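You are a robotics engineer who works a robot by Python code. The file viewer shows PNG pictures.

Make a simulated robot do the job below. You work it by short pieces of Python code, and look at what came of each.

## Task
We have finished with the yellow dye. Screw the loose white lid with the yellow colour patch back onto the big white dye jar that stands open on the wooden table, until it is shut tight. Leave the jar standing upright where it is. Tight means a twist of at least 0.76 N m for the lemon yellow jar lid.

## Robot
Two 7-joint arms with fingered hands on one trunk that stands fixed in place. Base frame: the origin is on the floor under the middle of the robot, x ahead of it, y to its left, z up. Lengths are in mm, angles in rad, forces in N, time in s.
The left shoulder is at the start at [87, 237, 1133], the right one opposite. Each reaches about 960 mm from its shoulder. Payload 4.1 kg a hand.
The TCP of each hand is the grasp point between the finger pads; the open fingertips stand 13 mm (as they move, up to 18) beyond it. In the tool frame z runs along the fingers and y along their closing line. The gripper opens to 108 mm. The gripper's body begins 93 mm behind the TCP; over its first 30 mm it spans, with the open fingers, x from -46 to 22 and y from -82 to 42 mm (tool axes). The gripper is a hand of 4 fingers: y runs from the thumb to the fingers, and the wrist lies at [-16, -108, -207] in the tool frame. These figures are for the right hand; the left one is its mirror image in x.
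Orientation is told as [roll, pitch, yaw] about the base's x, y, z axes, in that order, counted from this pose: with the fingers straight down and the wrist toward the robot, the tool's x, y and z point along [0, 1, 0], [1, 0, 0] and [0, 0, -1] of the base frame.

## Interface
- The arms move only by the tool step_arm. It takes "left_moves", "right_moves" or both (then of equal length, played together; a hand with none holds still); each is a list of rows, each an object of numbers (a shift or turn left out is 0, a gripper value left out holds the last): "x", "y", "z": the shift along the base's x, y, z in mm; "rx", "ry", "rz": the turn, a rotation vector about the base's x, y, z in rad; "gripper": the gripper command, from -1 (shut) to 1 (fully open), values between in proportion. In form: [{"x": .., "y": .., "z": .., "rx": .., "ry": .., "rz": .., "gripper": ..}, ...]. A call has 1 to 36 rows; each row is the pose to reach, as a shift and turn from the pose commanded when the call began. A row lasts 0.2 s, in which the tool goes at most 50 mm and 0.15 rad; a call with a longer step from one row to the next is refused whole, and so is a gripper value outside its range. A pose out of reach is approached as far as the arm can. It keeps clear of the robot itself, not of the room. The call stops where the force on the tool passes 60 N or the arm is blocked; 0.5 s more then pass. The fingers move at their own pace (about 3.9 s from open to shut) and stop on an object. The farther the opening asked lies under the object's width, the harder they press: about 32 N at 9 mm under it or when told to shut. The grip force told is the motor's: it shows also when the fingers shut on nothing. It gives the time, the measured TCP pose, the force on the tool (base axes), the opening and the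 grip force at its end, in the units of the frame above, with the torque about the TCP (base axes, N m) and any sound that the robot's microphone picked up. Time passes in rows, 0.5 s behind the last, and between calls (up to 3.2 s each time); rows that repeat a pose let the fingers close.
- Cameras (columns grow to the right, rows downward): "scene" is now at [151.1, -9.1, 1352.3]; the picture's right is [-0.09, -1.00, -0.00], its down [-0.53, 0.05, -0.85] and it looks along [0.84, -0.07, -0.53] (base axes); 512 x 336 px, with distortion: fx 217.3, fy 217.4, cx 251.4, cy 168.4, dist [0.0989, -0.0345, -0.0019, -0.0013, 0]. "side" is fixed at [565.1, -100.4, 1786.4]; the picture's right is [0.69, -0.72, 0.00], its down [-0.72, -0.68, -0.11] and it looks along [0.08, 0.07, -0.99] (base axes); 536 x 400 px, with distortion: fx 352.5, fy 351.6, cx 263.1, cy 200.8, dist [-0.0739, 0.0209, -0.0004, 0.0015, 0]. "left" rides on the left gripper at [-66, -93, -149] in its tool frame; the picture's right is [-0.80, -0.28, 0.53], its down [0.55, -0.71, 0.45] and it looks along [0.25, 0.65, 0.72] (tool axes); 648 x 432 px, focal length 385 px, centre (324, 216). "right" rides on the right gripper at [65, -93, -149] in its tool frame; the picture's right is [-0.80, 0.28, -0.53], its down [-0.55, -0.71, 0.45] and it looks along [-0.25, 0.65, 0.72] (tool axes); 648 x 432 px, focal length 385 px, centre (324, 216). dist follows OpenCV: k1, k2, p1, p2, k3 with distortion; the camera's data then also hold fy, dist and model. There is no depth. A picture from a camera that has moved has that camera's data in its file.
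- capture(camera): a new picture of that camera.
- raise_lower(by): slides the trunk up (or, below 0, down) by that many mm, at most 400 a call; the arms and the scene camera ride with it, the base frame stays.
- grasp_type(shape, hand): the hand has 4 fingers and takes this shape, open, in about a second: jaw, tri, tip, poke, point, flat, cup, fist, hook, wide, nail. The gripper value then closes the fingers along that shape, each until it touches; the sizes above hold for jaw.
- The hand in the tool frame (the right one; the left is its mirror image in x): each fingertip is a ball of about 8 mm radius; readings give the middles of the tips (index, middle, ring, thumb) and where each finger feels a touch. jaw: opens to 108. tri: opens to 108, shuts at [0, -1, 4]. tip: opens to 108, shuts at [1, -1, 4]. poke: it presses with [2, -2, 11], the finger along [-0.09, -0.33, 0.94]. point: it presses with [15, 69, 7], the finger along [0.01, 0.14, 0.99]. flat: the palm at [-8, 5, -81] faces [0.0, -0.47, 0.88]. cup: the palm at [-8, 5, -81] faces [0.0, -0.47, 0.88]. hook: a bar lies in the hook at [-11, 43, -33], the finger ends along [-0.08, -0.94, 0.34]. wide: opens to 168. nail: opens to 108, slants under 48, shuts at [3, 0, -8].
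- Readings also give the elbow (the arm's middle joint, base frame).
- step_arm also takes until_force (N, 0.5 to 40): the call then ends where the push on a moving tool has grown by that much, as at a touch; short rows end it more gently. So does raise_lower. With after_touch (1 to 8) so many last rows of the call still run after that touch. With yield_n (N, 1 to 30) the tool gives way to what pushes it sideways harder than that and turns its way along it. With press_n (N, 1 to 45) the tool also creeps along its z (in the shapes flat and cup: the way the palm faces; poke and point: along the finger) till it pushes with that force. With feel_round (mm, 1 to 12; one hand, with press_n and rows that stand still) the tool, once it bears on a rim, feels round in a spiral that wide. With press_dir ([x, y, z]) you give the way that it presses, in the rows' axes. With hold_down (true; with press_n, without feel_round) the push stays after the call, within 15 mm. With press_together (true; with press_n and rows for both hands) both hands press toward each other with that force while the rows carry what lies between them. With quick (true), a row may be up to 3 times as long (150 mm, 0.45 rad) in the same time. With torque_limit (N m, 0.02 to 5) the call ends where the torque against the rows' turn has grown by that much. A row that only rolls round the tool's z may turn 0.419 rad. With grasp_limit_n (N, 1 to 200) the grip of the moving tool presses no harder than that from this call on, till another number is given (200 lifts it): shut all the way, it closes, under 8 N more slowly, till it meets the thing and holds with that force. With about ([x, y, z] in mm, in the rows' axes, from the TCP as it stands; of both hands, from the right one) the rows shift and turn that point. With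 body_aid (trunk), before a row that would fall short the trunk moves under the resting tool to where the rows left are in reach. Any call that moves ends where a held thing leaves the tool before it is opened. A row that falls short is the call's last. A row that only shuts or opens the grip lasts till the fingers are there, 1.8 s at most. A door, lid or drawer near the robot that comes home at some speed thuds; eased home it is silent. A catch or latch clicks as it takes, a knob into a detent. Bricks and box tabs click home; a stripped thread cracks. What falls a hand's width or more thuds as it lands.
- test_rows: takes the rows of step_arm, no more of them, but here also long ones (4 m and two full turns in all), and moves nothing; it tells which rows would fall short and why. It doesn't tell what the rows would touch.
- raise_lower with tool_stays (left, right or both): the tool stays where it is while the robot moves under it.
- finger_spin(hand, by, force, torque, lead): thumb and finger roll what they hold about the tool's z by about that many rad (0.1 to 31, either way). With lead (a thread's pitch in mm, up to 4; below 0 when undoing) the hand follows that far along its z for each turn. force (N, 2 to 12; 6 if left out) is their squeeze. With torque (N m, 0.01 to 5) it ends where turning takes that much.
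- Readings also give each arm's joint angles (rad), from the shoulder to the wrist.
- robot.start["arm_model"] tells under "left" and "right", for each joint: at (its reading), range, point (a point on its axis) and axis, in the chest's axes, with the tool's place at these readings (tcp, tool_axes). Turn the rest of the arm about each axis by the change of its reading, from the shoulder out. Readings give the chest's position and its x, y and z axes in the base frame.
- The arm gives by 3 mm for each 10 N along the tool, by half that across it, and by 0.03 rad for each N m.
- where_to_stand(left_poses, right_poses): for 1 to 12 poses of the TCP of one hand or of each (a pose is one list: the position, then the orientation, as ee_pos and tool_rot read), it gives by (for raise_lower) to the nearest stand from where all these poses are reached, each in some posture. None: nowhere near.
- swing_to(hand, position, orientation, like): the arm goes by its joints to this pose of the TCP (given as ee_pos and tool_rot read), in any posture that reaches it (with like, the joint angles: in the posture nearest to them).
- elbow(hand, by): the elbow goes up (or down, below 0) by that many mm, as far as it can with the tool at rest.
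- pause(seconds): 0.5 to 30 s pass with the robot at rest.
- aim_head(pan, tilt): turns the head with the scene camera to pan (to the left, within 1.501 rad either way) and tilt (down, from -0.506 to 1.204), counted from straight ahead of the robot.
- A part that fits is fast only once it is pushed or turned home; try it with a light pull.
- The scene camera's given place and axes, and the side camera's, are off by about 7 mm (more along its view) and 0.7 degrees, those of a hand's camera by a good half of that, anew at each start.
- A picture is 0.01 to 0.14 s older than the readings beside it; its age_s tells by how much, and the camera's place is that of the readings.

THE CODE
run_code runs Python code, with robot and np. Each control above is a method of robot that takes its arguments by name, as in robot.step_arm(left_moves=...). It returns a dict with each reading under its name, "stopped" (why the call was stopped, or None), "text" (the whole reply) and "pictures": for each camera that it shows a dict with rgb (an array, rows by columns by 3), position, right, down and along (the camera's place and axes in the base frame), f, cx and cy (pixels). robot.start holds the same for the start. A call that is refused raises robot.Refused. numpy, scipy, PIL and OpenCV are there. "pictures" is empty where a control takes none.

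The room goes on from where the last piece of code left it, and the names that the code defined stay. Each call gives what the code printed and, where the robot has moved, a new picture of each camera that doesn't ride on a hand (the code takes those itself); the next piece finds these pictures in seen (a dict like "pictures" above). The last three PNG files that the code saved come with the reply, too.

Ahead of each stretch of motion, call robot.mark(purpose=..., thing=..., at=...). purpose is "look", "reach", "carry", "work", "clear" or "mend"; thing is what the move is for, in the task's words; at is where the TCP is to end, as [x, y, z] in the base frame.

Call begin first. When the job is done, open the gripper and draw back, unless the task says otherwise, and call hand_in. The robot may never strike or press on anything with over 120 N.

Request:
begin()

```text
The code runs in /workdir/runs/start0.
t: 0.0
left_ee_pos: [633.3, 231.0, 1007.7]
left_tool_rot: [0.001, 0.002, 0.001]
left_ft_force: [0.2, -0.4, 0.6]
left_ft_torque: [0.03, 0.01, 0.03]
left_grip_width: 107.9
left_finger_force: 0.0
left_shape: jaw
left_fingertips: [[-9.1, 60.8, 4.0], [10.1, 61.7, 3.8], [27.9, 61.3, -1.0], [7.4, -61.0, 2.4]]
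left_joint angles: [0.927, 0.915, -0.538, 2.168, 0.888, -1.791, 1.049]
left_elbow: [360.0, 484.0, 1028.7]
right_ee_pos: [490.6, -320.2, 1085.1]
right_tool_rot: [-0.001, 0.0, 0.001]
right_ft_force: [-0.3, 0.1, 0.1]
right_ft_torque: [0.02, -0.04, 0.0]
right_grip_width: 107.8
right_finger_force: 0.1
right_shape: jaw
right_fingertips: [[9.4, 61.1, 4.2], [-10.4, 62.2, 3.8], [-27.6, 61.9, 0.5], [-6.9, -61.2, 1.6]]
right_joint angles: [0.934, 1.583, -0.37, 2.119, -1.665, 1.496, -2.33]
right_elbow: [200.7, -599.4, 1196.1]
trunk travel left (down, up): [-631.0, 309.0]
chest position: [5.0, -1.2, 1124.6]
chest axes: [[1.0, -0.0002, -0.0036], [0.0002, 1.0, 0.0006], [0.0036, -0.0006, 1.0]]
head pan, tilt: [-0.086, 0.557]
at 0 s; pictures: scene, side
```

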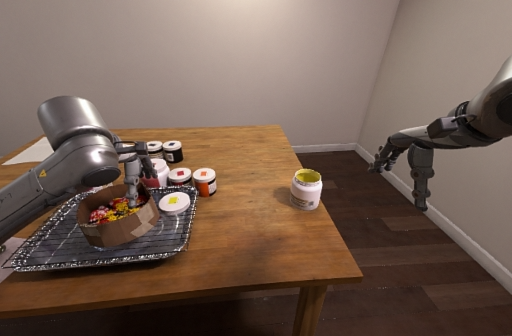

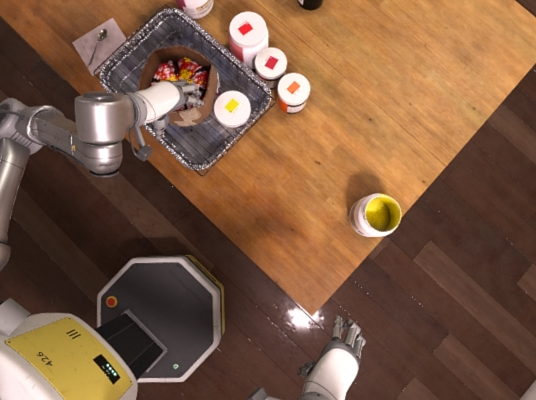

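```python
import cv2, json
from PIL import Image
print(robot.start.keys())
print(robot.start['text'])
print(robot.start['arm_model'])
P = robot.start['pictures']
for k,v in P.items():
    print(k, {a:b for a,b in v.items() if a!='rgb'})
def crop(p, box, s, name):
    im = Image.fromarray(p['rgb']).crop(box)
    im = im.resize((im.width*s, im.height*s), Image.BICUBIC); im.save(name)
r=robot.capture(camera='left'); print(r.keys()); L0=r['pictures']['left']
r=robot.capture(camera='right'); R0=r['pictures']['right']
Image.fromarray(np.hstack([L0['rgb'],R0['rgb']])).save('hands.png')
crop(P['scene'],(100,110,380,300),4,'a.png')
crop(P['side'],(130,0,430,260),4,'b.png')
```

```text
dict_keys(['stopped', 'text', 't', 'left_ee_pos', 'left_tool_rot', 'left_ft_force', 'left_ft_torque', 'left_grip_width', 'left_finger_force', 'left_shape', 'left_fingertips', 'left_joint angles', 'left_elbow', 'right_ee_pos', 'right_tool_rot', 'right_ft_force', 'right_ft_torque', 'right_grip_width', 'right_finger_force', 'right_shape', 'right_fingertips', 'right_joint angles', 'right_elbow', 'trunk travel left (down, up)', 'chest position', 'chest axes', 'head pan, tilt', 'pictures', 'arm_model'])
t: 0.0
left_ee_pos: [633.3, 231.0, 1007.7]
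left_tool_rot: [0.001, 0.002, 0.001]
left_ft_force: [0.2, -0.4, 0.6]
left_ft_torque: [0.03, 0.01, 0.03]
left_grip_width: 107.9
left_finger_force: 0.0
left_shape: jaw
left_fingertips: [[-9.1, 60.8, 4.0], [10.1, 61.7, 3.8], [27.9, 61.3, -1.0], [7.4, -61.0, 2.4]]
left_joint angles: [0.927, 0.915, -0.538, 2.168, 0.888, -1.791, 1.049]
left_elbow: [360.0, 484.0, 1028.7]
right_ee_pos: [490.6, -320.2, 1085.1]
right_tool_rot: [-0.001, 0.0, 0.001]
right_ft_force: [-0.3, 0.1, 0.1]
right_ft_torque: [0.02, -0.04, 0.0]
right_grip_width: 107.8
right_finger_force: 0.1
right_shape: jaw
right_fingertips: [[9.4, 61.1, 4.2], [-10.4, 62.2, 3.8], [-27.6, 61.9, 0.5], [-6.9, -61.2, 1.6]]
right_joint angles: [0.934, 1.583, -0.37, 2.119, -1.665, 1.496, -2.33]
right_elbow: [200.7, -599.4, 1196.1]
trunk travel left (down, up): [-631.0, 309.0]
chest position: [5.0, -1.2, 1124.6]
chest axes: [[1.0, -0.0002, -0.0036], [0.0002, 1.0, 0.0006], [0.0036, -0.0006, 1.0]]
head pan, tilt: [-0.086, 0.557]
{'left': {'at': [0.9259, 0.91508, -0.53739, 2.167, 0.88767, -1.79123, 1.04894], 'range': [[-1.15192, 2.96706], [-0.40143, 2.56563], [-2.56563, 2.56563], [0.03491, 2.51327], [-2.86234, 2.86234], [-2.00713, 2.00713], [-3.00197, 3.00197]], 'point': [[66.0, 166.3, 0.4], [83.3, 237.3, 8.8], [158.4, 317.3, -25.3], [357.3, 486.5, -93.3], [414.6, 405.6, -45.0], [516.6, 248.3, 94.6], [550.0, 248.3, 50.9]], 'axis': [[0.0011, -0.9555, -0.295], [0.5984, -0.2357, 0.7658], [-0.6538, -0.6961, 0.2966], [0.0916, -0.4619, -0.8822], [-0.2544, 0.8457, -0.4692], [-0.6888, -0.499, -0.5259], [-0.6068, 0.0, 0.7949]], 'slides': [False, False, False, False, False, False, False], 'tcp': [626.1, 232.1, -111.6], 'tool_axes': [[-0.0005, 1.0, -0.0004], [1.0, 0.0005, 0.0062], [0.0062, -0.0004, -1.0]]}, 'right': {'at': [0.93427, 1.58284, -0.37036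, 2.11848, -1.66504, 1.49522, -2.32932], 'range': [[-1.15192, 2.96706], [-0.40143, 2.56563], [-2.56563, 2.56563], [0.03491, 2.51327], [-2.86234, 2.86234], [-2.00713, 2.00713], [-3.00197, 3.00197]], 'point': [[66.0, -165.0, 0.6], [83.4, -236.0, 9.2], [109.6, -346.9, 23.3], [196.9, -597.6, 71.9], [279.2, -542.9, 120.9], [374.3, -335.5, 171.9], [407.6, -335.6, 128.2]], 'axis': [[-0.0011, -0.9552, 0.2961], [-0.5917, -0.2381, -0.7702], [0.228, -0.9658, 0.1234], [-0.5067, -0.0095, 0.8621], [0.5912, 0.724, 0.3554], [-0.5771, 0.6875, -0.4408], [0.6065, -0.0006, -0.7951]], 'slides': [False, False, False, False, False, False, False], 'tcp': [483.7, -319.5, -34.4], 'tool_axes': [[0.0, 1.0, -0.0007], [1.0, 0.0, 0.0059], [0.0059, -0.0007, -1.0]]}}
scene {'position': array([ 151.1,   -9.1, 1352.3]), 'right': array([-8.620e-02, -9.963e-01, -3.000e-04]), 'down': array([-0.5298,  0.0461, -0.8469]), 'along': array([ 0.8437, -0.0729, -0.5318]), 'f': 217.3, 'cx': 251.4, 'cy': 168.4, 'fy': 217.4, 'dist': array([ 0.0989, -0.0345, -0.0019, -0.0013,  0.    ]), 'model': 'radial', 'age_s': 0.114}
right {'position': array([ 399. , -256.9, 1233.7]), 'right': array([ 0.2826, -0.7985,  0.5316]), 'down': array([-0.7064, -0.5481, -0.4479]), 'along': array([ 0.649, -0.249, -0.719]), 'f': 385.2, 'cx': 324.0, 'cy': 216.0, 'age_s': 0.121}
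left {'position': array([ 541.4,  166.4, 1156.5]), 'right': array([-0.2849, -0.7979, -0.5313]), 'down': array([-0.7063,  0.5494, -0.4464]), 'along': array([ 0.6481,  0.2481, -0.72  ]), 'f': 385.2, 'cx': 324.0, 'cy': 216.0, 'age_s': 0.138}
side {'position': array([ 565.1, -100.4, 1786.4]), 'right': array([ 0.6888, -0.725 ,  0.    ]), 'down': array([-0.7207, -0.6847, -0.1086]), 'along': array([ 0.0788,  0.0748, -0.9941]), 'f': 352.5, 'cx': 263.1, 'cy': 200.8, 'fy': 351.6, 'dist': array([-0.0739,  0.0209, -0.0004,  0.0015,  0.    ]), 'model': 'radial', 'age_s': 0.109}
dict_keys(['stopped', 'text', 'taken', 'pictures'])
at 0 s; pictures: hands.png, a.png, b.png
```

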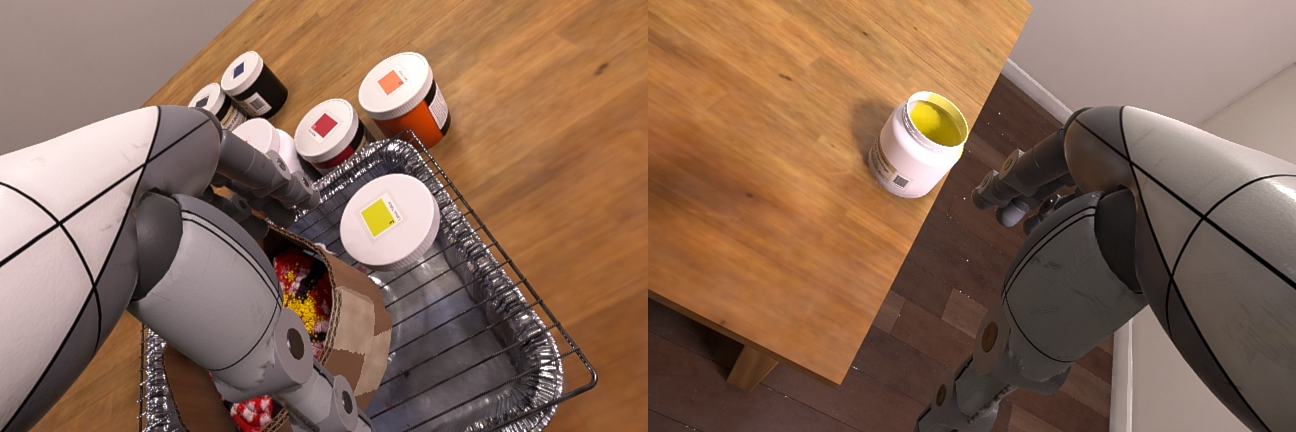

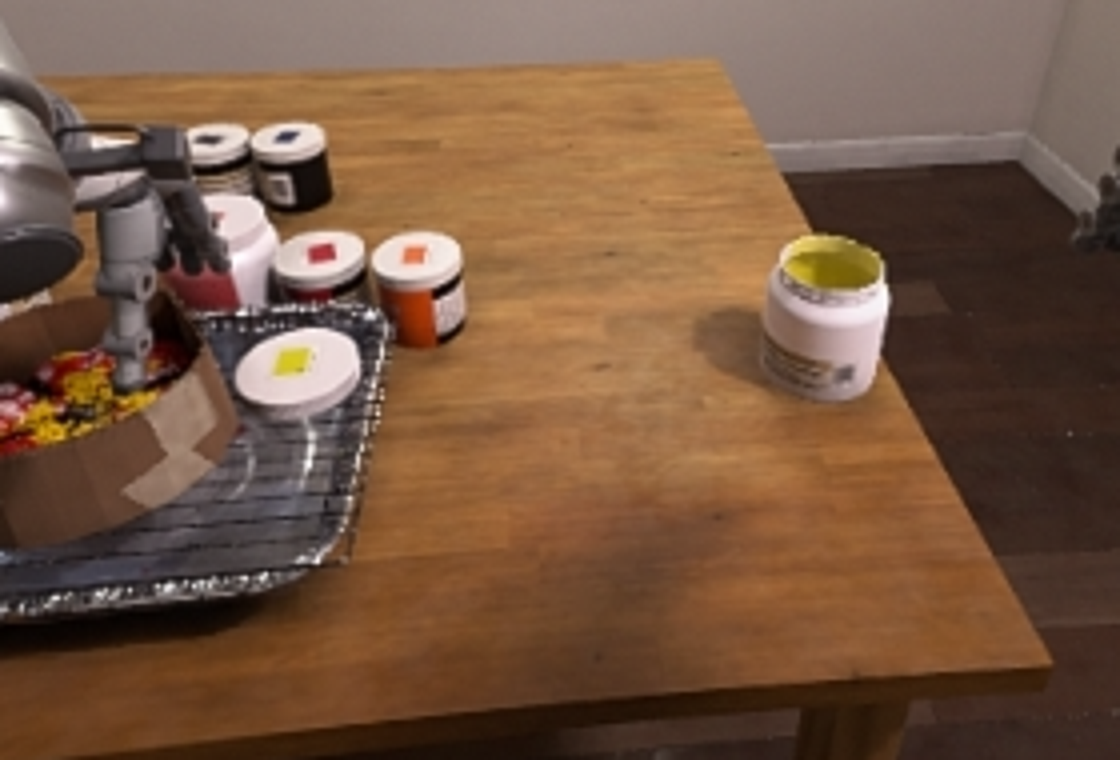

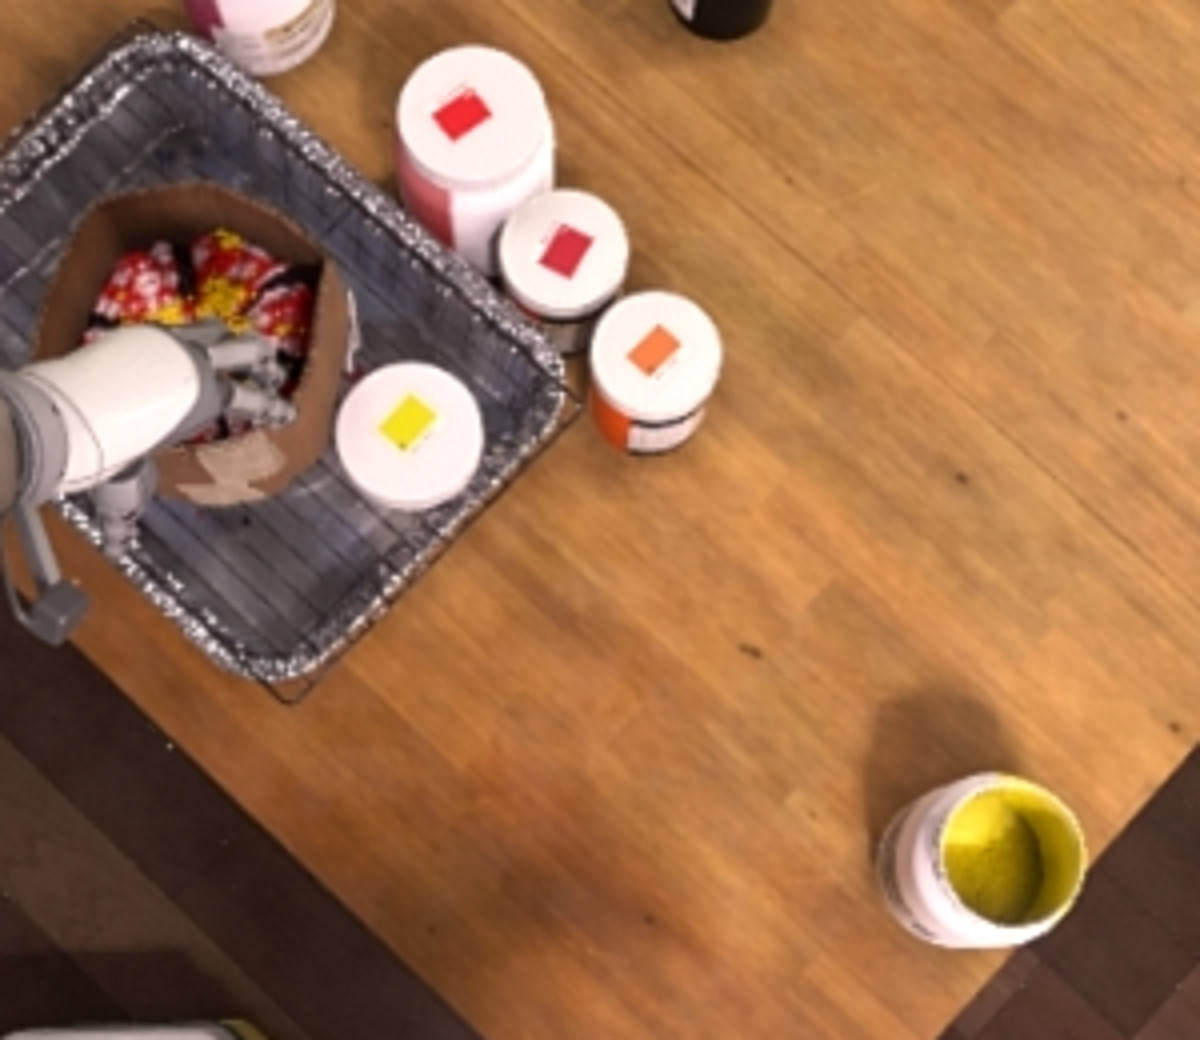

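```python
from scipy.optimize import least_squares
from scipy.spatial.transform import Rotation as Rot
from PIL import ImageDraw
def K(p): return np.array([[p['f'],0,p['cx']],[0,p.get('fy',p['f']),p['cy']],[0,0,1.]])
def D(p): return np.array(p.get('dist',np.zeros(5)),float)
def RC(p): return np.array([p['right'],p['down'],p['along']],float)
def proj(p,X):
    X=np.atleast_2d(np.array(X,float)); c=(X-p['position'])@RC(p).T
    return cv2.projectPoints(c.reshape(-1,1,3),np.zeros(3),np.zeros(3),K(p),D(p))[0].reshape(-1,2)
def ray(p,uv):
    n=cv2.undistortPoints(np.array(uv,float).reshape(-1,1,2),K(p),D(p)).reshape(-1,2)
    d=np.c_[n,np.ones(len(n))]@RC(p); return d/np.linalg.norm(d,axis=1)[:,None]
def onz(p,uv,z):
    d=ray(p,uv); return p['position']+d*((z-p['position'][2])/d[:,2])[:,None]
def tri(obs):
    A=np.zeros((3,3));b=np.zeros(3)
    for p,uv in obs:
        d=ray(p,uv)[0];M=np.eye(3)-np.outer(d,d);A+=M;b+=M@p['position']
    X=np.linalg.solve(A,b)
    return X,[np.round(proj(p,X)[0]-uv,1) for p,uv in obs]
def avg(cam,n=6):
    ps=[robot.capture(camera=cam)['pictures'][cam] for _ in range(n)]
    q=dict(ps[-1]); q['rgb']=np.mean([p['rgb'].astype(float) for p in ps],0).round().astype(np.uint8); return q
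S0=avg('scene');T0=avg('side');L0=avg('left');R0=avg('right')
def zoom(p,box,s,curves=(),grid=10):
    im=Image.fromarray(p['rgb']).crop(box); im=im.resize((im.width*s,im.height*s),Image.BICUBIC)
    d=ImageDraw.Draw(im)
    f=lambda u,v:((u-box[0]+.5)*s,(v-box[1]+.5)*s)
    if grid:
        for u in range(-(-box[0]//grid)*grid,box[2],grid):
            x=f(u,0)[0]; d.line([x,0,x,6],fill='cyan'); d.text((x+2,6),str(u),fill='cyan')
        for v in range(-(-box[1]//grid)*grid,box[3],grid):
            y=f(0,v)[1]; d.line([0,y,6,y],fill='cyan'); d.text((8,y-5),str(v),fill='cyan')
    for c,col in curves:
        c=np.array(c); uv=proj(p,c) if c.shape[1]==3 else c
        for u,v in uv:
            x,y=f(u,v); d.ellipse([x-1,y-1,x+1,y+1],fill=col)
    return im
def cat(ims,name):
    W=sum(i.width for i in ims);H=max(i.height for i in ims);o=Image.new('RGB',(W,H));x=0
    for i in ims:o.paste(i,(x,0));x+=i.width
    o.save(name)
cat([zoom(S0,(280,160,335,220),10),zoom(T0,(340,183,410,248),9)],'a.png')
cat([zoom(R0,(205,80,330,210),6),zoom(L0,(330,160,455,285),6)],'b.png')
cat([zoom(S0,(148,180,203,230),10),zoom(T0,(200,78,265,140),9)],'c.png')
```

```text
at 0 s; pictures: a.png, b.png, c.png
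```

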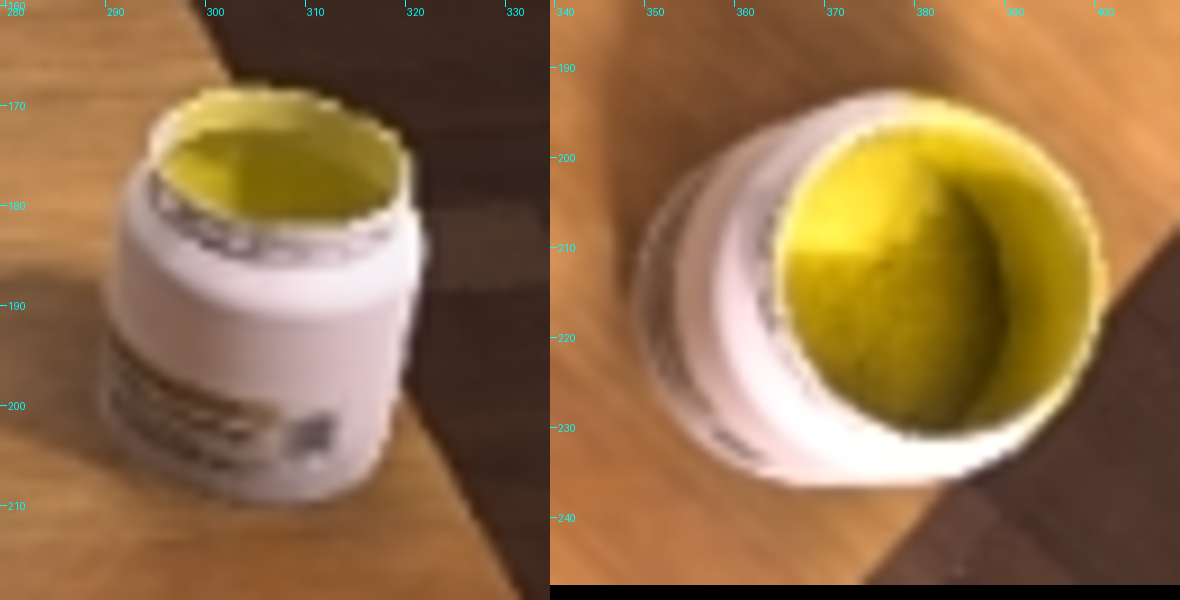

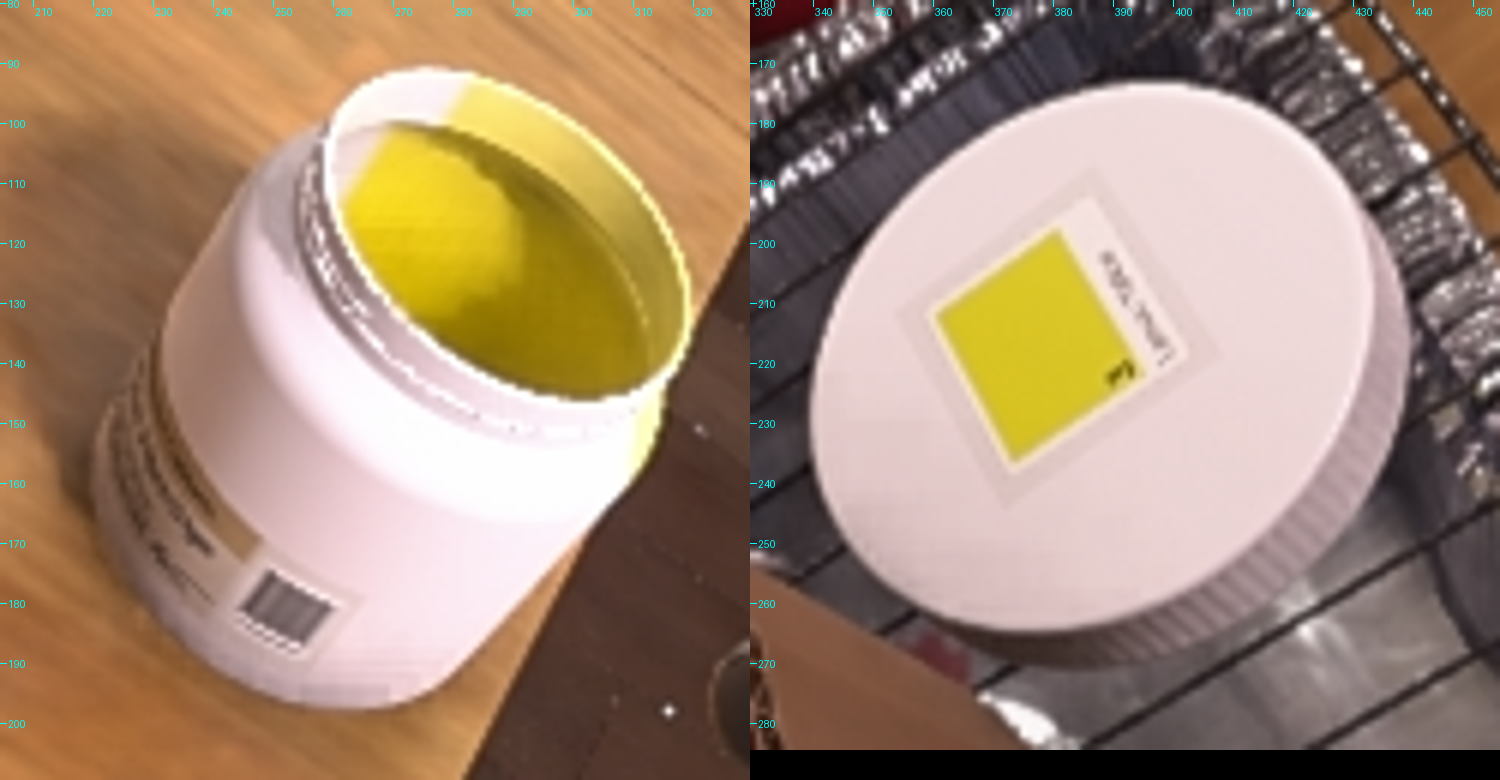

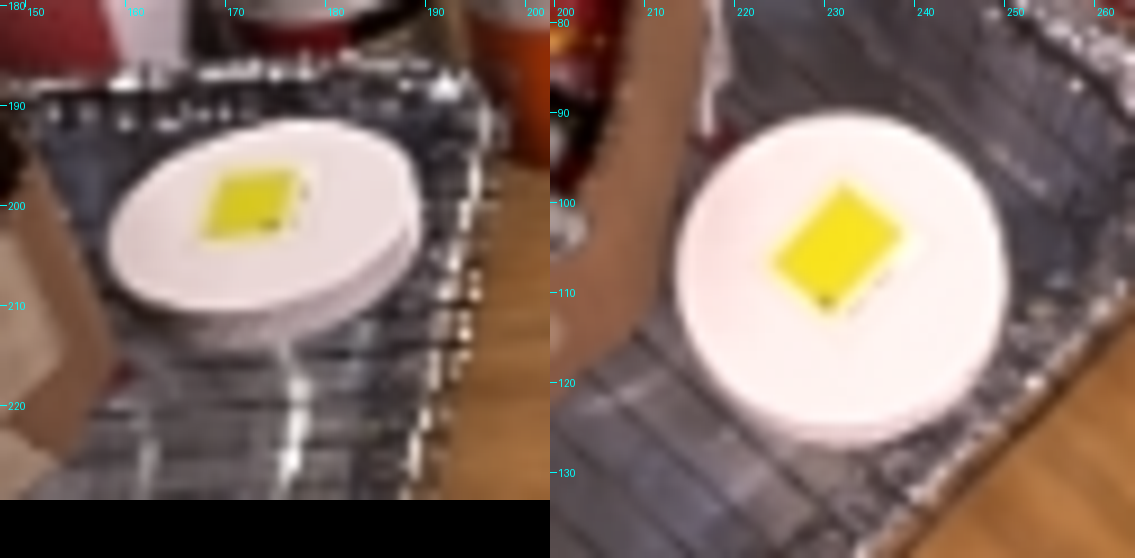

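```python
def px(pts,box0,s,xoff=0): return np.array([((x-xoff)/s+box0[0]-.5,y/s+box0[1]-.5) for x,y in pts])
def circ(c,r,n=90):
    a=np.linspace(0,2*np.pi,n,endpoint=False); return np.c_[c[0]+r*np.cos(a),c[1]+r*np.sin(a),np.full(n,c[2])]
rimR=px([(430,68),(380,77),(340,108),(324,160),(338,230),(385,302),(450,360),(520,393),(590,404),(650,388),(683,345),(691,300),(675,235),(625,165),(560,112),(490,78)],(205,80),6)
rimS=px([(245,88),(190,100),(152,140),(165,180),(220,215),(300,229),(370,218),(408,180),(385,130),(320,97)],(280,160),10)
rimT=px([(935,122),(850,145),(795,205),(776,280),(795,360),(850,415),(935,441),(1020,420),(1080,360),(1100,290),(1080,205),(1020,145)],(340,183),9,550)
lidL=px([(1150,81),(1050,99),(950,151),(870,235),(822,335),(810,420),(830,520),(900,598),(1020,632),(1130,612),(1240,543),(1320,450),(1365,350),(1373,280),(1350,185),(1280,112),(1210,86)],(330,160),6,750)
lidS=px([(300,119),(220,131),(150,168),(109,235),(135,290),(220,312),(310,297),(380,255),(409,195),(385,140)],(148,180),10)
lidT=px([(845,113),(760,132),(700,190),(676,270),(697,350),(760,415),(840,436),(920,418),(980,360),(1004,280),(985,195),(925,134)],(200,78),9,550)
def fitc(obs,x0):
    def f(x):
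        o=[]
        for p,uv in obs:
            W=onz(p,uv,x[2]); o+=list(np.hypot(W[:,0]-x[0],W[:,1]-x[1])-x[3])
        return o
    s=least_squares(f,x0); return s.x,np.std(s.fun)
def fitz(p,uv,z):
    W=onz(p,uv,z)
    s=least_squares(lambda x:np.hypot(W[:,0]-x[0],W[:,1]-x[1])-x[2],[*W.mean(0)[:2],40]); return np.round(s.x,1),round(np.std(s.fun),2)
rim,e=fitc([(R0,rimR),(S0,rimS),(T0,rimT)],[800,-250,870,45]);print('rim',rim,e)
lid,e=fitc([(L0,lidL),(S0,lidS),(T0,lidT)],[750,200,850,45]);print('lid',lid,e)
for dz in(-8,0,8):
    print(dz,[fitz(p,uv,rim[2]+dz) for p,uv in[(R0,rimR),(S0,rimS),(T0,rimT)]])
    print(dz,[fitz(p,uv,lid[2]+dz) for p,uv in[(L0,lidL),(S0,lidS),(T0,lidT)]])
print('table corner',tri([(S0,(362.8,275.3)),(T0,(312,316)),(R0,(192.5,380))]))
cat([zoom(S0,(345,260,380,295),12),zoom(T0,(295,300,330,335),12),zoom(R0,(175,362,210,397),12)],'a.png')
Image.fromarray(T0['rgb']).resize((1608,1200),Image.BICUBIC).save('b.png')
Image.fromarray(L0['rgb']).resize((1296,864),Image.BICUBIC).save('c.png')
```

```text
rim [ 823.26650229 -278.89306483  888.52825333   47.24002234] 1.459202275913859
lid [772.6417016  214.13938021 843.61406697  51.63108369] 3.0076649250993177
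-8 [(array([ 834.4, -278.7,   48.4]), np.float64(0.39)), (array([ 832.5, -285.2,   48.7]), np.float64(0.65)), (array([ 825.9, -280.2,   46.9]), np.float64(0.63))]
-8 [(array([783. , 217. ,  52.8]), np.float64(0.46)), (array([779.5, 215.3,  52.2]), np.float64(1.39)), (array([770.9, 216.6,  52.3]), np.float64(0.8))]
0 [(array([ 824.6, -278.2,   47.3]), np.float64(0.39)), (array([ 820.9, -280.5,   47.9]), np.float64(0.64)), (array([ 823.6, -278.6,   46.5]), np.float64(0.62))]
0 [(array([777. , 215.7,  51.5]), np.float64(0.45)), (array([769.8, 211.8,  51.4]), np.float64(1.36)), (array([769.2, 213.9,  51.9]), np.float64(0.79))]
8 [(array([ 814.7, -277.7,   46.2]), np.float64(0.38)), (array([ 809.4, -275.8,   47.1]), np.float64(0.63)), (array([ 821.2, -277. ,   46.1]), np.float64(0.62))]
8 [(array([770.9, 214.4,  50.2]), np.float64(0.44)), (array([760. , 208.4,  50.5]), np.float64(1.34)), (array([767.4, 211.2,  51.4]), np.float64(0.79))]
table corner (array([ 503.09177882, -351.43671233,  760.60353237]), [array([-1.7, -1.5]), array([ 0. , -0.5]), array([0.6, 5.9])])
at 0 s; pictures: a.png, b.png, c.png
```

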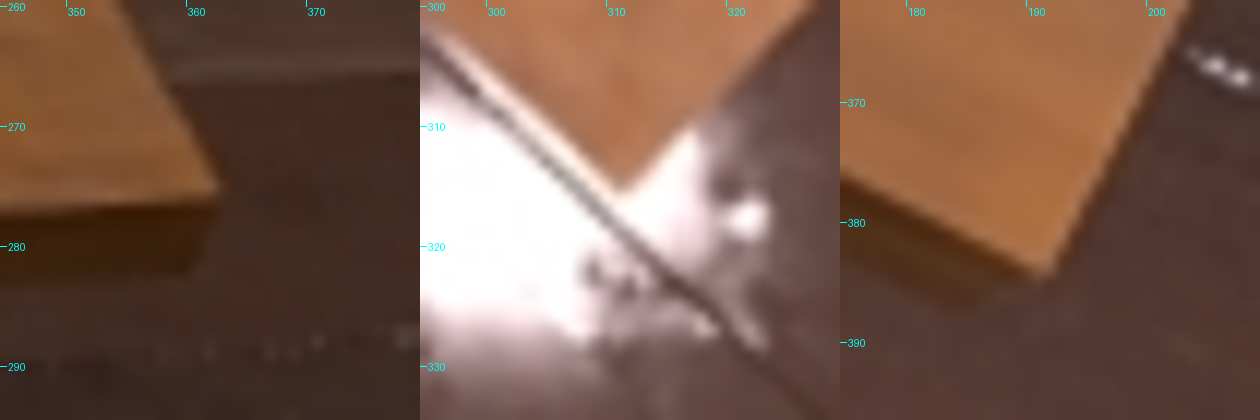

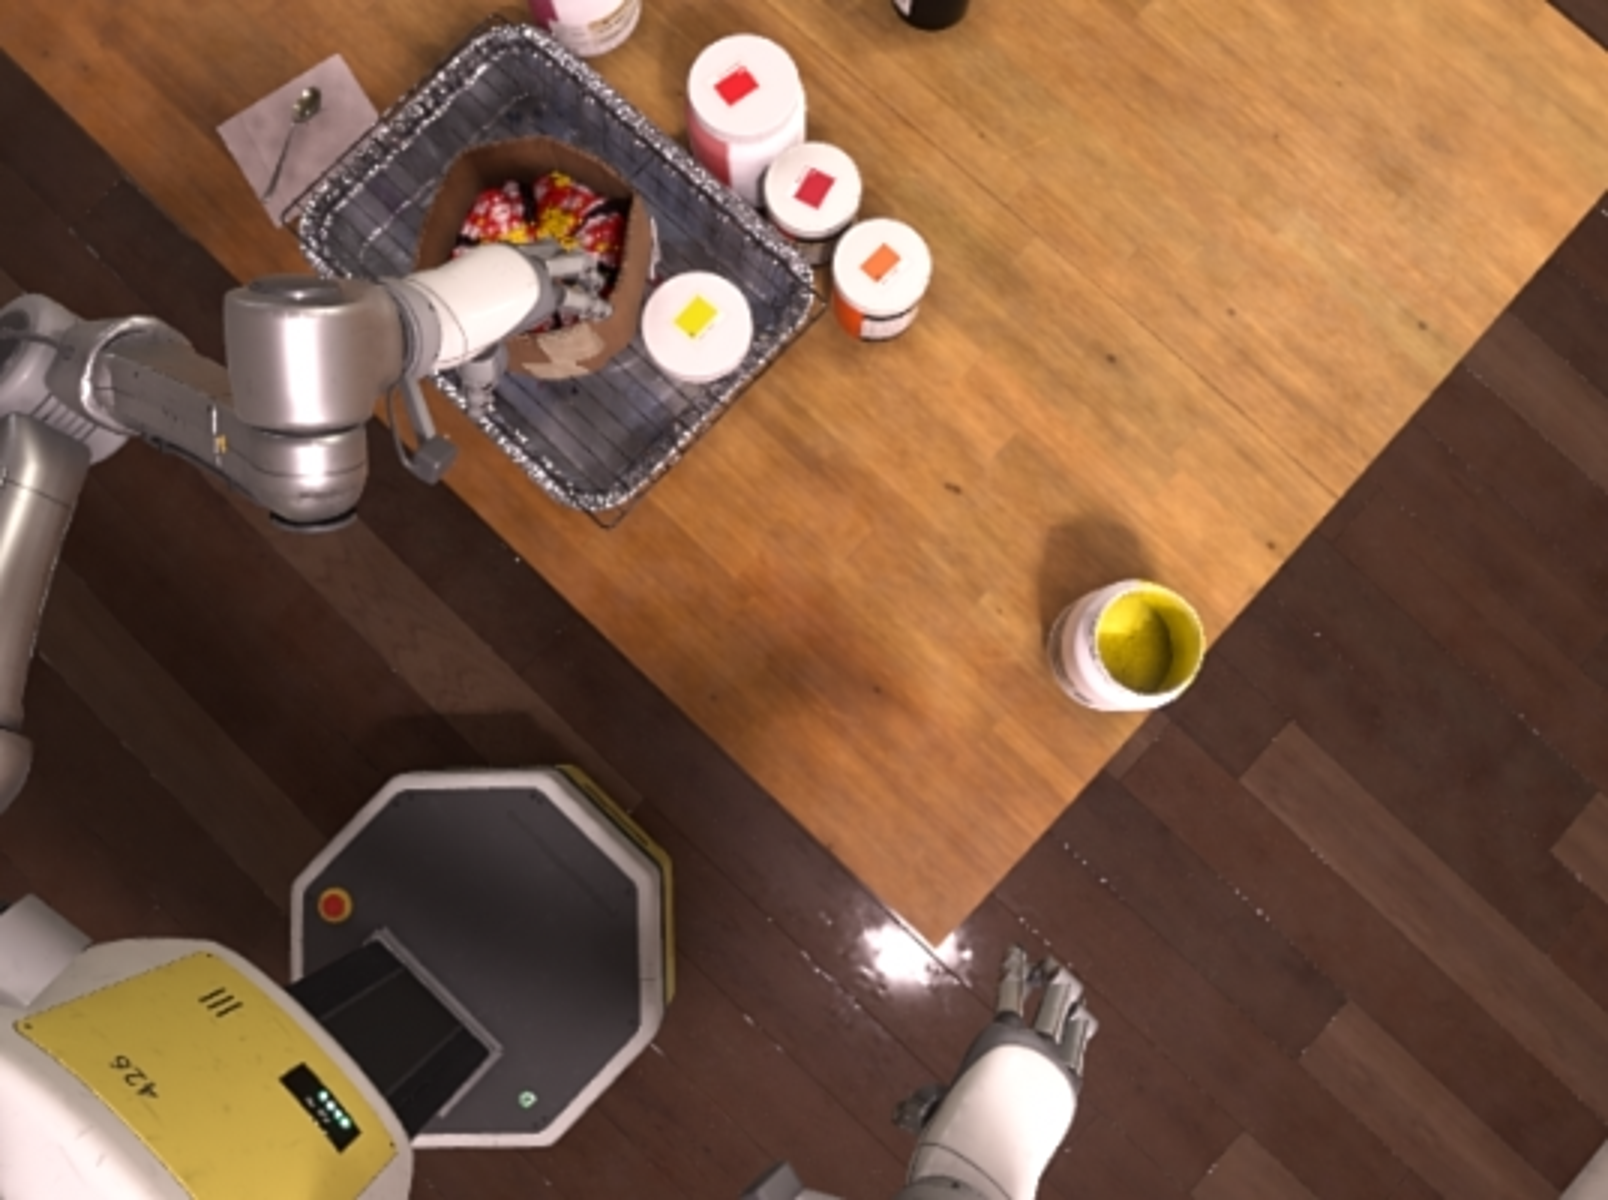

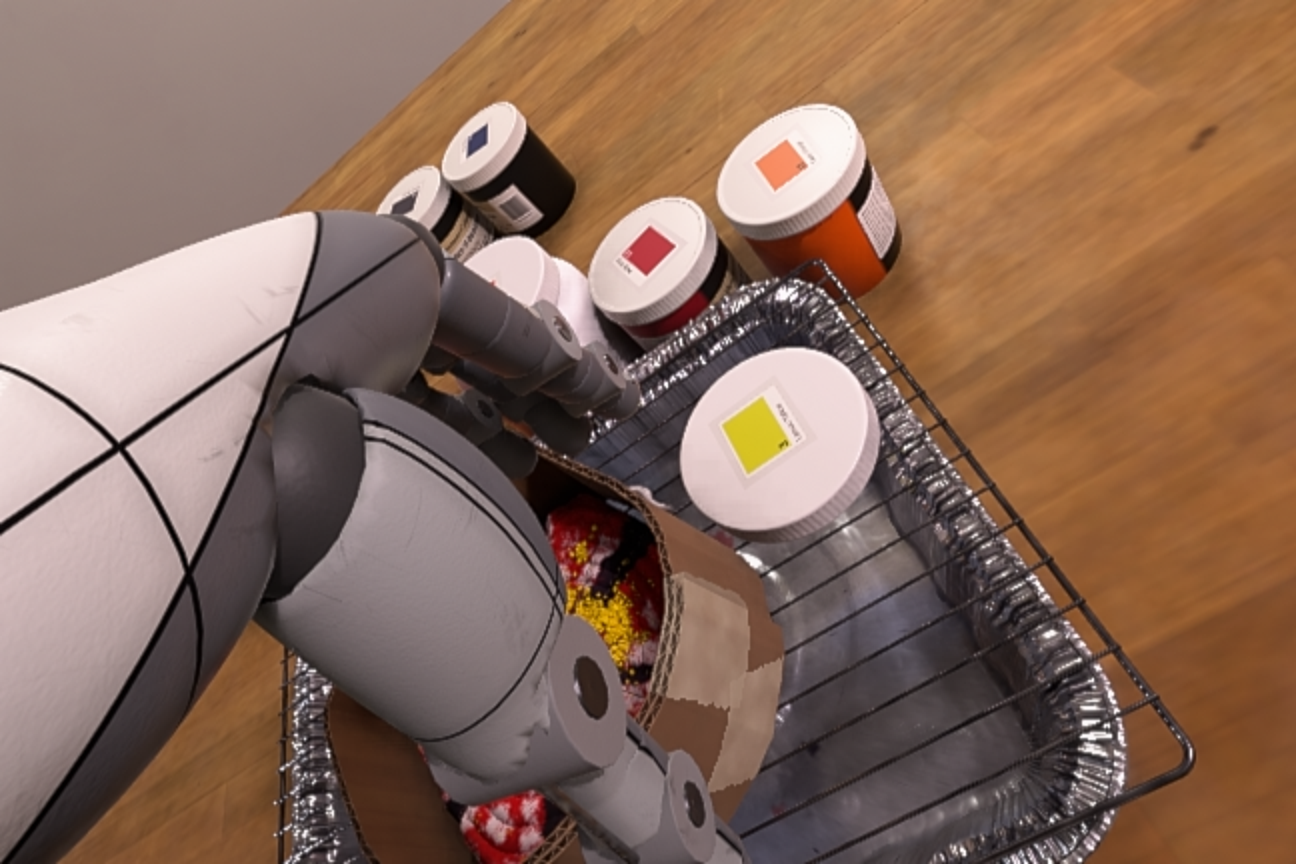

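```python
def topview(p,z,x0=450,x1=1300,y0=-400,y1=450,res=1.0):
    xs=np.arange(x1,x0,-res); ys=np.arange(y1,y0,-res)
    X,Y=np.meshgrid(xs,ys,indexing='ij'); W=np.c_[X.ravel(),Y.ravel(),np.full(X.size,z)]
    c=(W-p['position'])@RC(p).T; n=c[:,:2]/c[:,2:]; r2=(n**2).sum(1); k1,k2,p1,p2,k3=D(p)
    rad=1+k1*r2+k2*r2**2
    u=n[:,0]*rad+2*p1*n[:,0]*n[:,1]+p2*(r2+2*n[:,0]**2); v=n[:,1]*rad+p1*(r2+2*n[:,1]**2)+2*p2*n[:,0]*n[:,1]
    u=u*p['f']+p['cx']; v=v*p.get('fy',p['f'])+p['cy']; bad=(c[:,2]<=0)|(r2>2.2); u[bad]=-9
    return cv2.remap(p['rgb'],u.reshape(X.shape).astype('f4'),v.reshape(X.shape).astype('f4'),cv2.INTER_CUBIC)
print(tri([(S0,(362.8,275)),(T0,(311.2,315.8)),(R0,(192,384.5))]))
print(tri([(S0,(250.3,201)),(T0,(317,162)),(R0,(136.5,76.5)),(L0,(601,68))]))
tv=[topview(p,752) for p in(S0,T0,L0,R0)]
Image.fromarray(np.vstack([np.hstack(tv[:2]),np.hstack(tv[2:])])).save('a.png')
for yaw in (0.3,0.45,0.6,0.75,0.9):
    print(yaw, robot.where_to_stand(right_poses=[[775,215,840,0,0,yaw]])['text'])
for yaw in (-0.4,-0.6,-0.8):
    print('L',yaw, robot.where_to_stand(left_poses=[[823,-279,895,0,0,yaw]])['text'])
```

```text
(array([ 501.00952461, -350.86817377,  762.26141503]), [array([-1.3, -0.8]), array([0.3, 0.2]), array([0.1, 2.8])])
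(array([841.83197714, -61.35366575, 761.15637026]), [array([-0.7, -0.6]), array([0.8, 0.2]), array([-0.4,  0.8]), array([1.9, 1.5])])
0.3 by: None
0.45 by: None
0.6 by: None
0.75 by: None
0.9 by: None
L -0.4 by: None
L -0.6 by: None
L -0.8 by: None
at 0 s; pictures: scene, side, a.png
```

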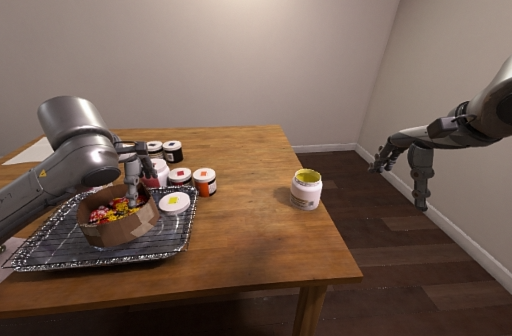

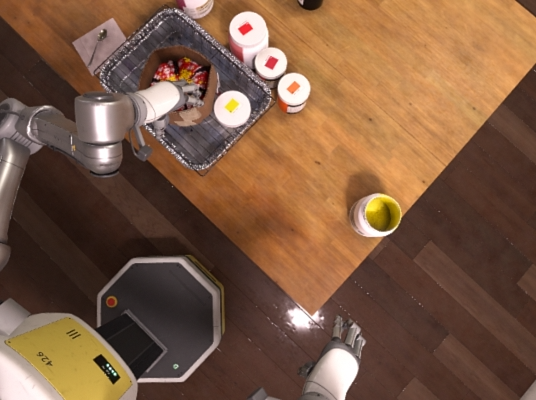

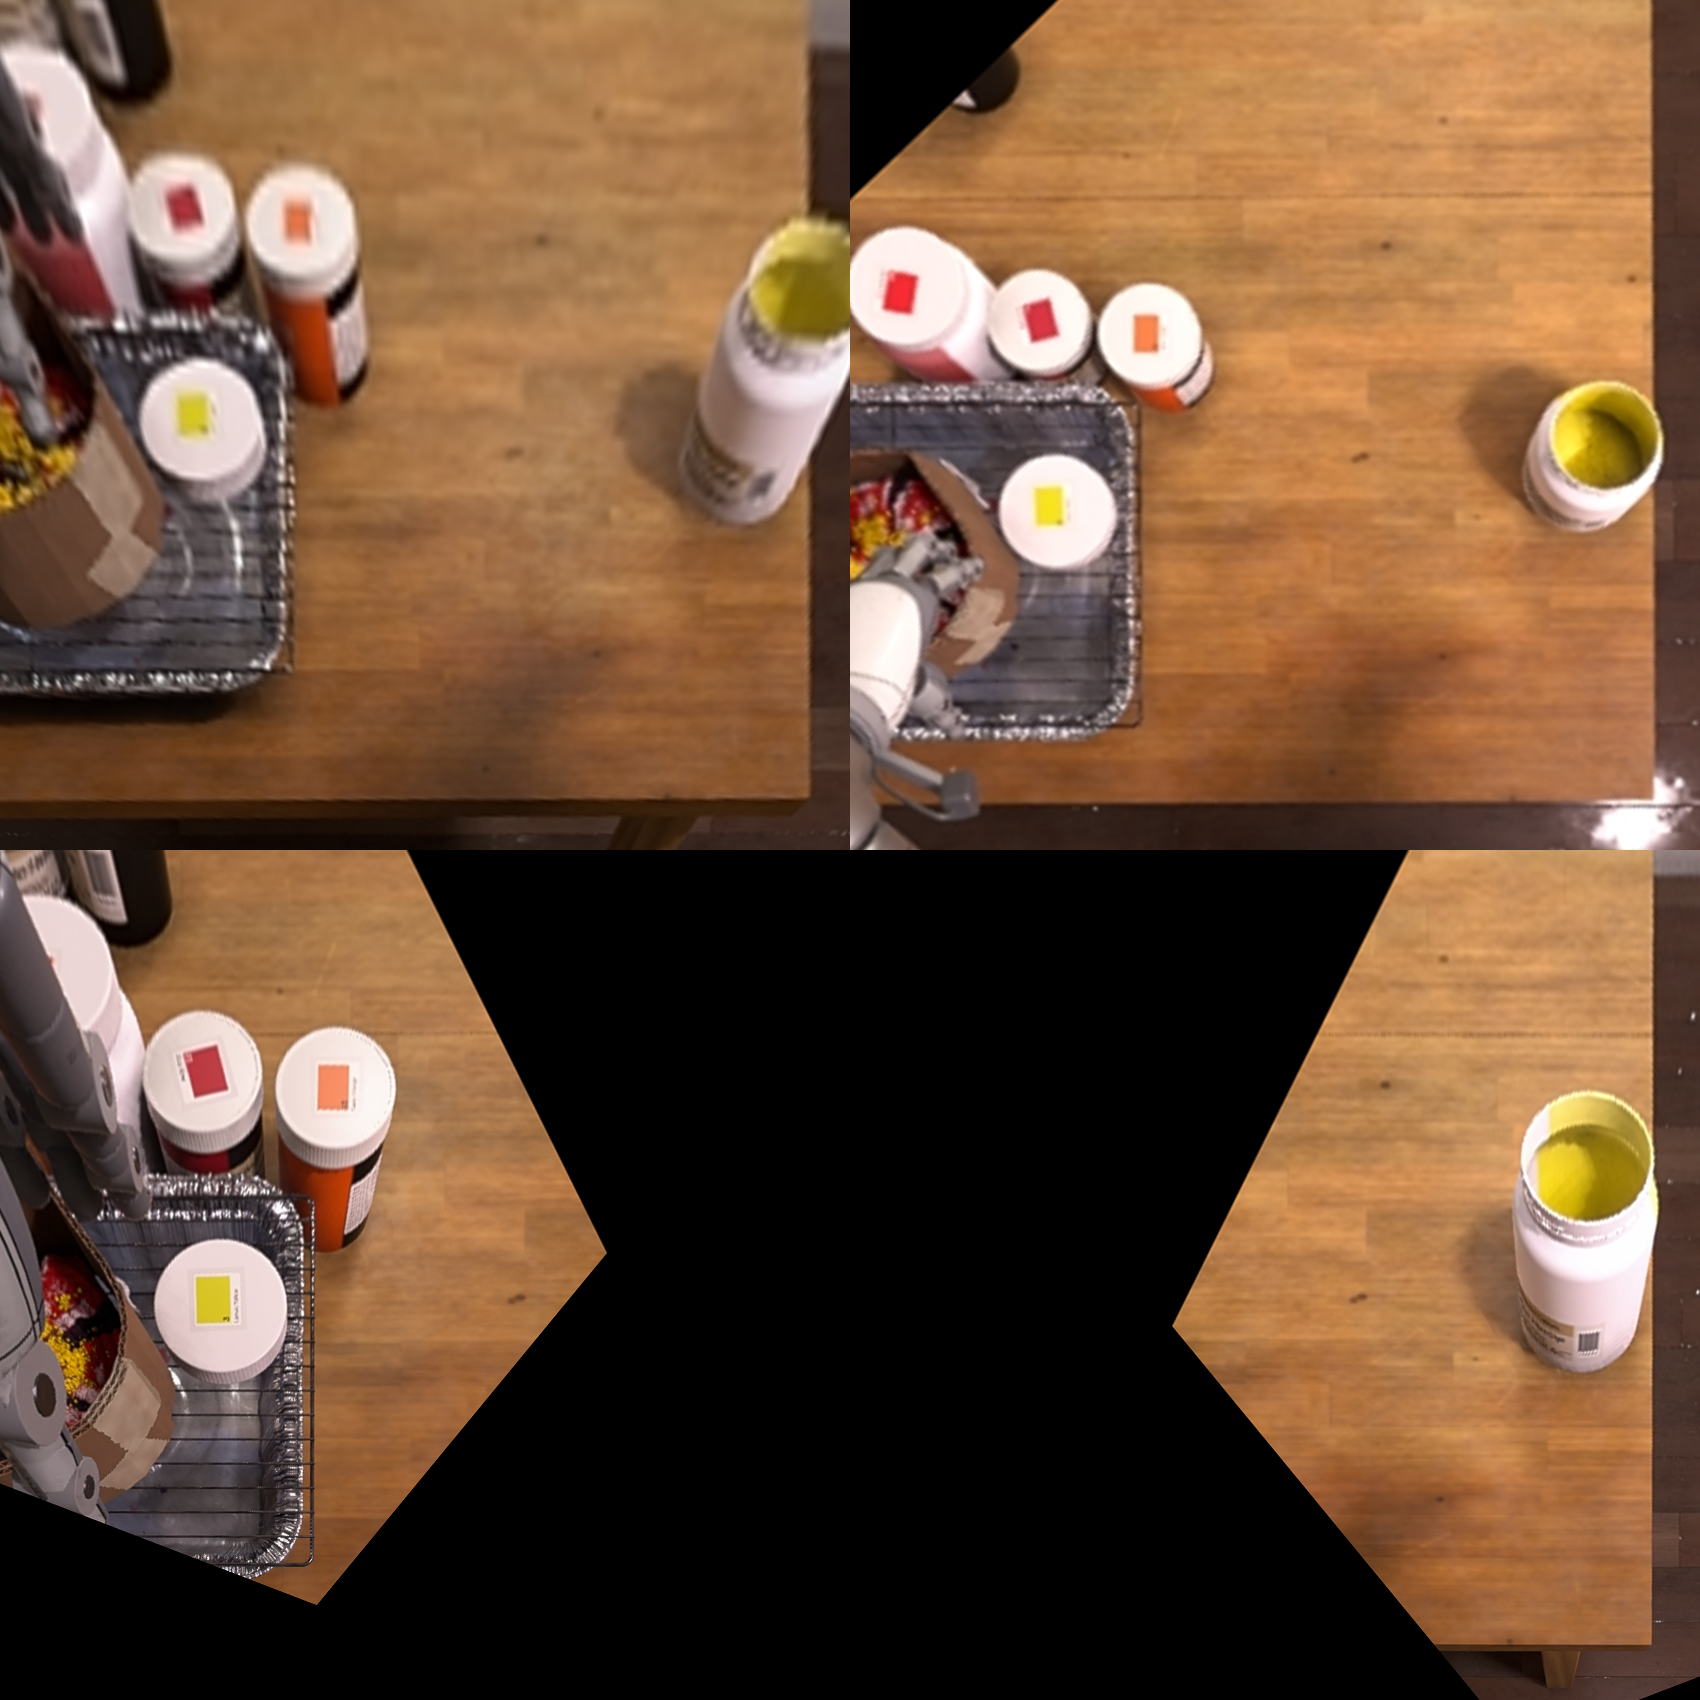

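```python
cams0={'scene':S0,'side':T0,'left':L0,'right':R0}
def hp(im,s1=1.5,s2=9):
    g=cv2.cvtColor(im,cv2.COLOR_RGB2GRAY).astype('f4'); return cv2.GaussianBlur(g,(0,0),s1)-cv2.GaussianBlur(g,(0,0),s2)
def wood(im):
    h=cv2.cvtColor(im,cv2.COLOR_RGB2HSV); m=((h[...,0]>5)&(h[...,0]<20)&(h[...,1]>90)&(h[...,2]>80)).astype('u1')
    m=cv2.morphologyEx(m,cv2.MORPH_CLOSE,np.ones((9,9),'u1')); return cv2.erode(m,np.ones((21,21),'u1'))
def tablematches(cams,ref,z=760,h=35,sr=16,step=45,thr=0.72):
    tv={k:topview(p,z) for k,p in cams.items()}; H={k:hp(v) for k,v in tv.items()}; M={k:wood(v) for k,v in tv.items()}
    out=[]
    for i in range(h+sr,850-h-sr,step):
        for j in range(h+sr,850-h-sr,step):
            if M[ref][i-h:i+h+1,j-h:j+h+1].min()==0: continue
            ob={ref:proj(cams[ref],[1300-i,450-j,z])[0]}
            for k in cams:
                if k==ref or M[k][i-h:i+h+1,j-h:j+h+1].min()==0: continue
                c=cv2.matchTemplate(H[k][i-h-sr:i+h+sr+1,j-h-sr:j+h+sr+1],H[ref][i-h:i+h+1,j-h:j+h+1],cv2.TM_CCOEFF_NORMED)
                a,b=np.unravel_index(c.argmax(),c.shape)
                if c.max()<thr or min(a,b)==0 or max(a,b)==2*sr: continue
                da=.5*(c[a-1,b]-c[a+1,b])/(c[a-1,b]-2*c[a,b]+c[a+1,b]); db=.5*(c[a,b-1]-c[a,b+1])/(c[a,b-1]-2*c[a,b]+c[a,b+1])
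                ob[k]=proj(cams[k],[1300-(i+a+da-sr),450-(j+b+db-sr),z])[0]
            if len(ob)>1: out.append(ob)
    return out
tm=tablematches(cams0,'side'); print(len(tm),{k:sum(k in o for o in tm) for k in cams0})
tm.append({'scene':(362.8,275),'side':(311.2,315.8),'right':(192,384.5)})
def blob(p,uv,r,fn):
    u,v=int(uv[0]),int(uv[1]); a=p['rgb'][v-r:v+r+1,u-r:u+r+1].astype(float); w=fn(a); w=np.clip((w-0.3*w.max())/(0.4*w.max()),0,1)
    n,lab=cv2.connectedComponents((w>0).astype('u1')); w=w*(lab==lab[r,r])
    yy,xx=np.mgrid[-r:r+1,-r:r+1]; return np.array([u+(w*xx).sum()/w.sum(),v+(w*yy).sum()/w.sum()])
rb=lambda a:a[...,0]-a[...,2]
free=[{'scene':blob(S0,(172,200),7,rb),'side':blob(T0,(231,105),10,rb),'left':blob(L0,(377,216),24,rb)},
{'scene':blob(S0,(203,173),4,rb),'side':blob(T0,(293,87),9,rb),'left':blob(L0,(390,82),16,rb)},
{'scene':blob(S0,(180,173),4,rb),'side':blob(T0,(271,62),9,rb),'left':blob(L0,(324,125),16,rb)}]
print(free)
def corr(p,d):
    q=dict(p); Rm=RC(p); U,_,Vt=np.linalg.svd(Rm); Rm=U@Vt
    q['position']=p['position']+d[:3]@Rm; R2=Rot.from_rotvec(d[3:]).as_matrix().T@Rm
    q['right'],q['down'],q['along']=R2; return q
names=list(cams0)
sig={'scene':[4,4,7]+[.007]*3,'side':[4,4,7]+[.007]*3,'left':[2.3,2.3,4]+[.004]*3,'right':[2.3,2.3,4]+[.004]*3}
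def ba(x):
    C={k:corr(cams0[k],x[6*i:6*i+6]*sig[k]) for i,k in enumerate(names)}; z=x[24]; res=list(x[:24])
    for o in tm:
        W=np.array([onz(C[k],uv,z)[0,:2] for k,uv in o.items()]); res+=list(((W-W.mean(0))/1.0).ravel())
    for o in free:
        X,_=tri([(C[k],uv) for k,uv in o.items()])
        for k,uv in o.items(): res+=list((proj(C[k],X)[0]-uv)/0.3)
    return np.array(res)
s=least_squares(ba,np.r_[np.zeros(24),760],loss='soft_l1',f_scale=2,diff_step=None)
print(np.round(s.x,2),np.std(s.fun[24:]))
DC={k:s.x[6*i:6*i+6]*sig[k] for i,k in enumerate(names)}
S1,T1,L1,R1=[corr(cams0[k],DC[k]) for k in names]
rim,e=fitc([(R1,rimR),(S1,rimS),(T1,rimT)],[800,-250,870,45]);print('rim',rim,e)
lid,e=fitc([(L1,lidL),(S1,lidS),(T1,lidT)],[750,200,850,45]);print('lid',lid,e)
for o in free: print(tri([(corr(cams0[k],DC[k]),uv) for k,uv in o.items()]))
```

```text
111 {'scene': 93, 'side': 111, 'left': 21, 'right': 64}
[{'scene': array([172.51442962, 199.9347266 ]), 'side': array([231.35820943, 105.1117422 ]), 'left': array([377.47016893, 217.18752996])}, {'scene': array([203.00710607, 173.2383467 ]), 'side': array([293.02757522,  87.11509455]), 'left': array([389.95809686,  82.04960461])}, {'scene': array([179.91363514, 172.81433576]), 'side': array([271.00808901,  62.3248001 ]), 'left': array([323.7838509 , 124.82909581])}]
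[-1.0900e+00 -5.3000e-01  4.6000e-01  1.1000e-01  4.0000e-02  3.9000e-01
  1.4000e-01 -3.6000e-01 -2.0000e-02  2.1000e-01  5.0000e-02  5.2000e-01
  8.3000e-01  1.2000e-01  2.4000e-01 -5.0000e-01 -8.2000e-01  2.9000e-01
  1.8000e-01  1.1000e-01 -8.2000e-01 -6.0000e-02 -2.8000e-01 -4.3000e-01
  7.5954e+02] 0.22656099775394464
rim [ 825.44251688 -277.56494501  888.04928319   47.39687608] 0.9050912068125518
lid [772.77188268 214.89630273 846.55917775  51.175669  ] 1.1179266620472048
(array([777.25806408, 220.73669849, 845.45879625]), [array([-0.1,  0. ]), array([0., 0.]), array([ 0.1, -0.2])])
(array([931.82373427, 130.22943208, 851.46436251]), [array([0., 0.]), array([-0., -0.]), array([-0., -0.])])
(array([943.82414749, 225.50540569, 851.56888582]), [array([-0.1, -0. ]), array([0., 0.]), array([ 0.1, -0. ])])
at 0 s; pictures: none, as the robot has not moved
```

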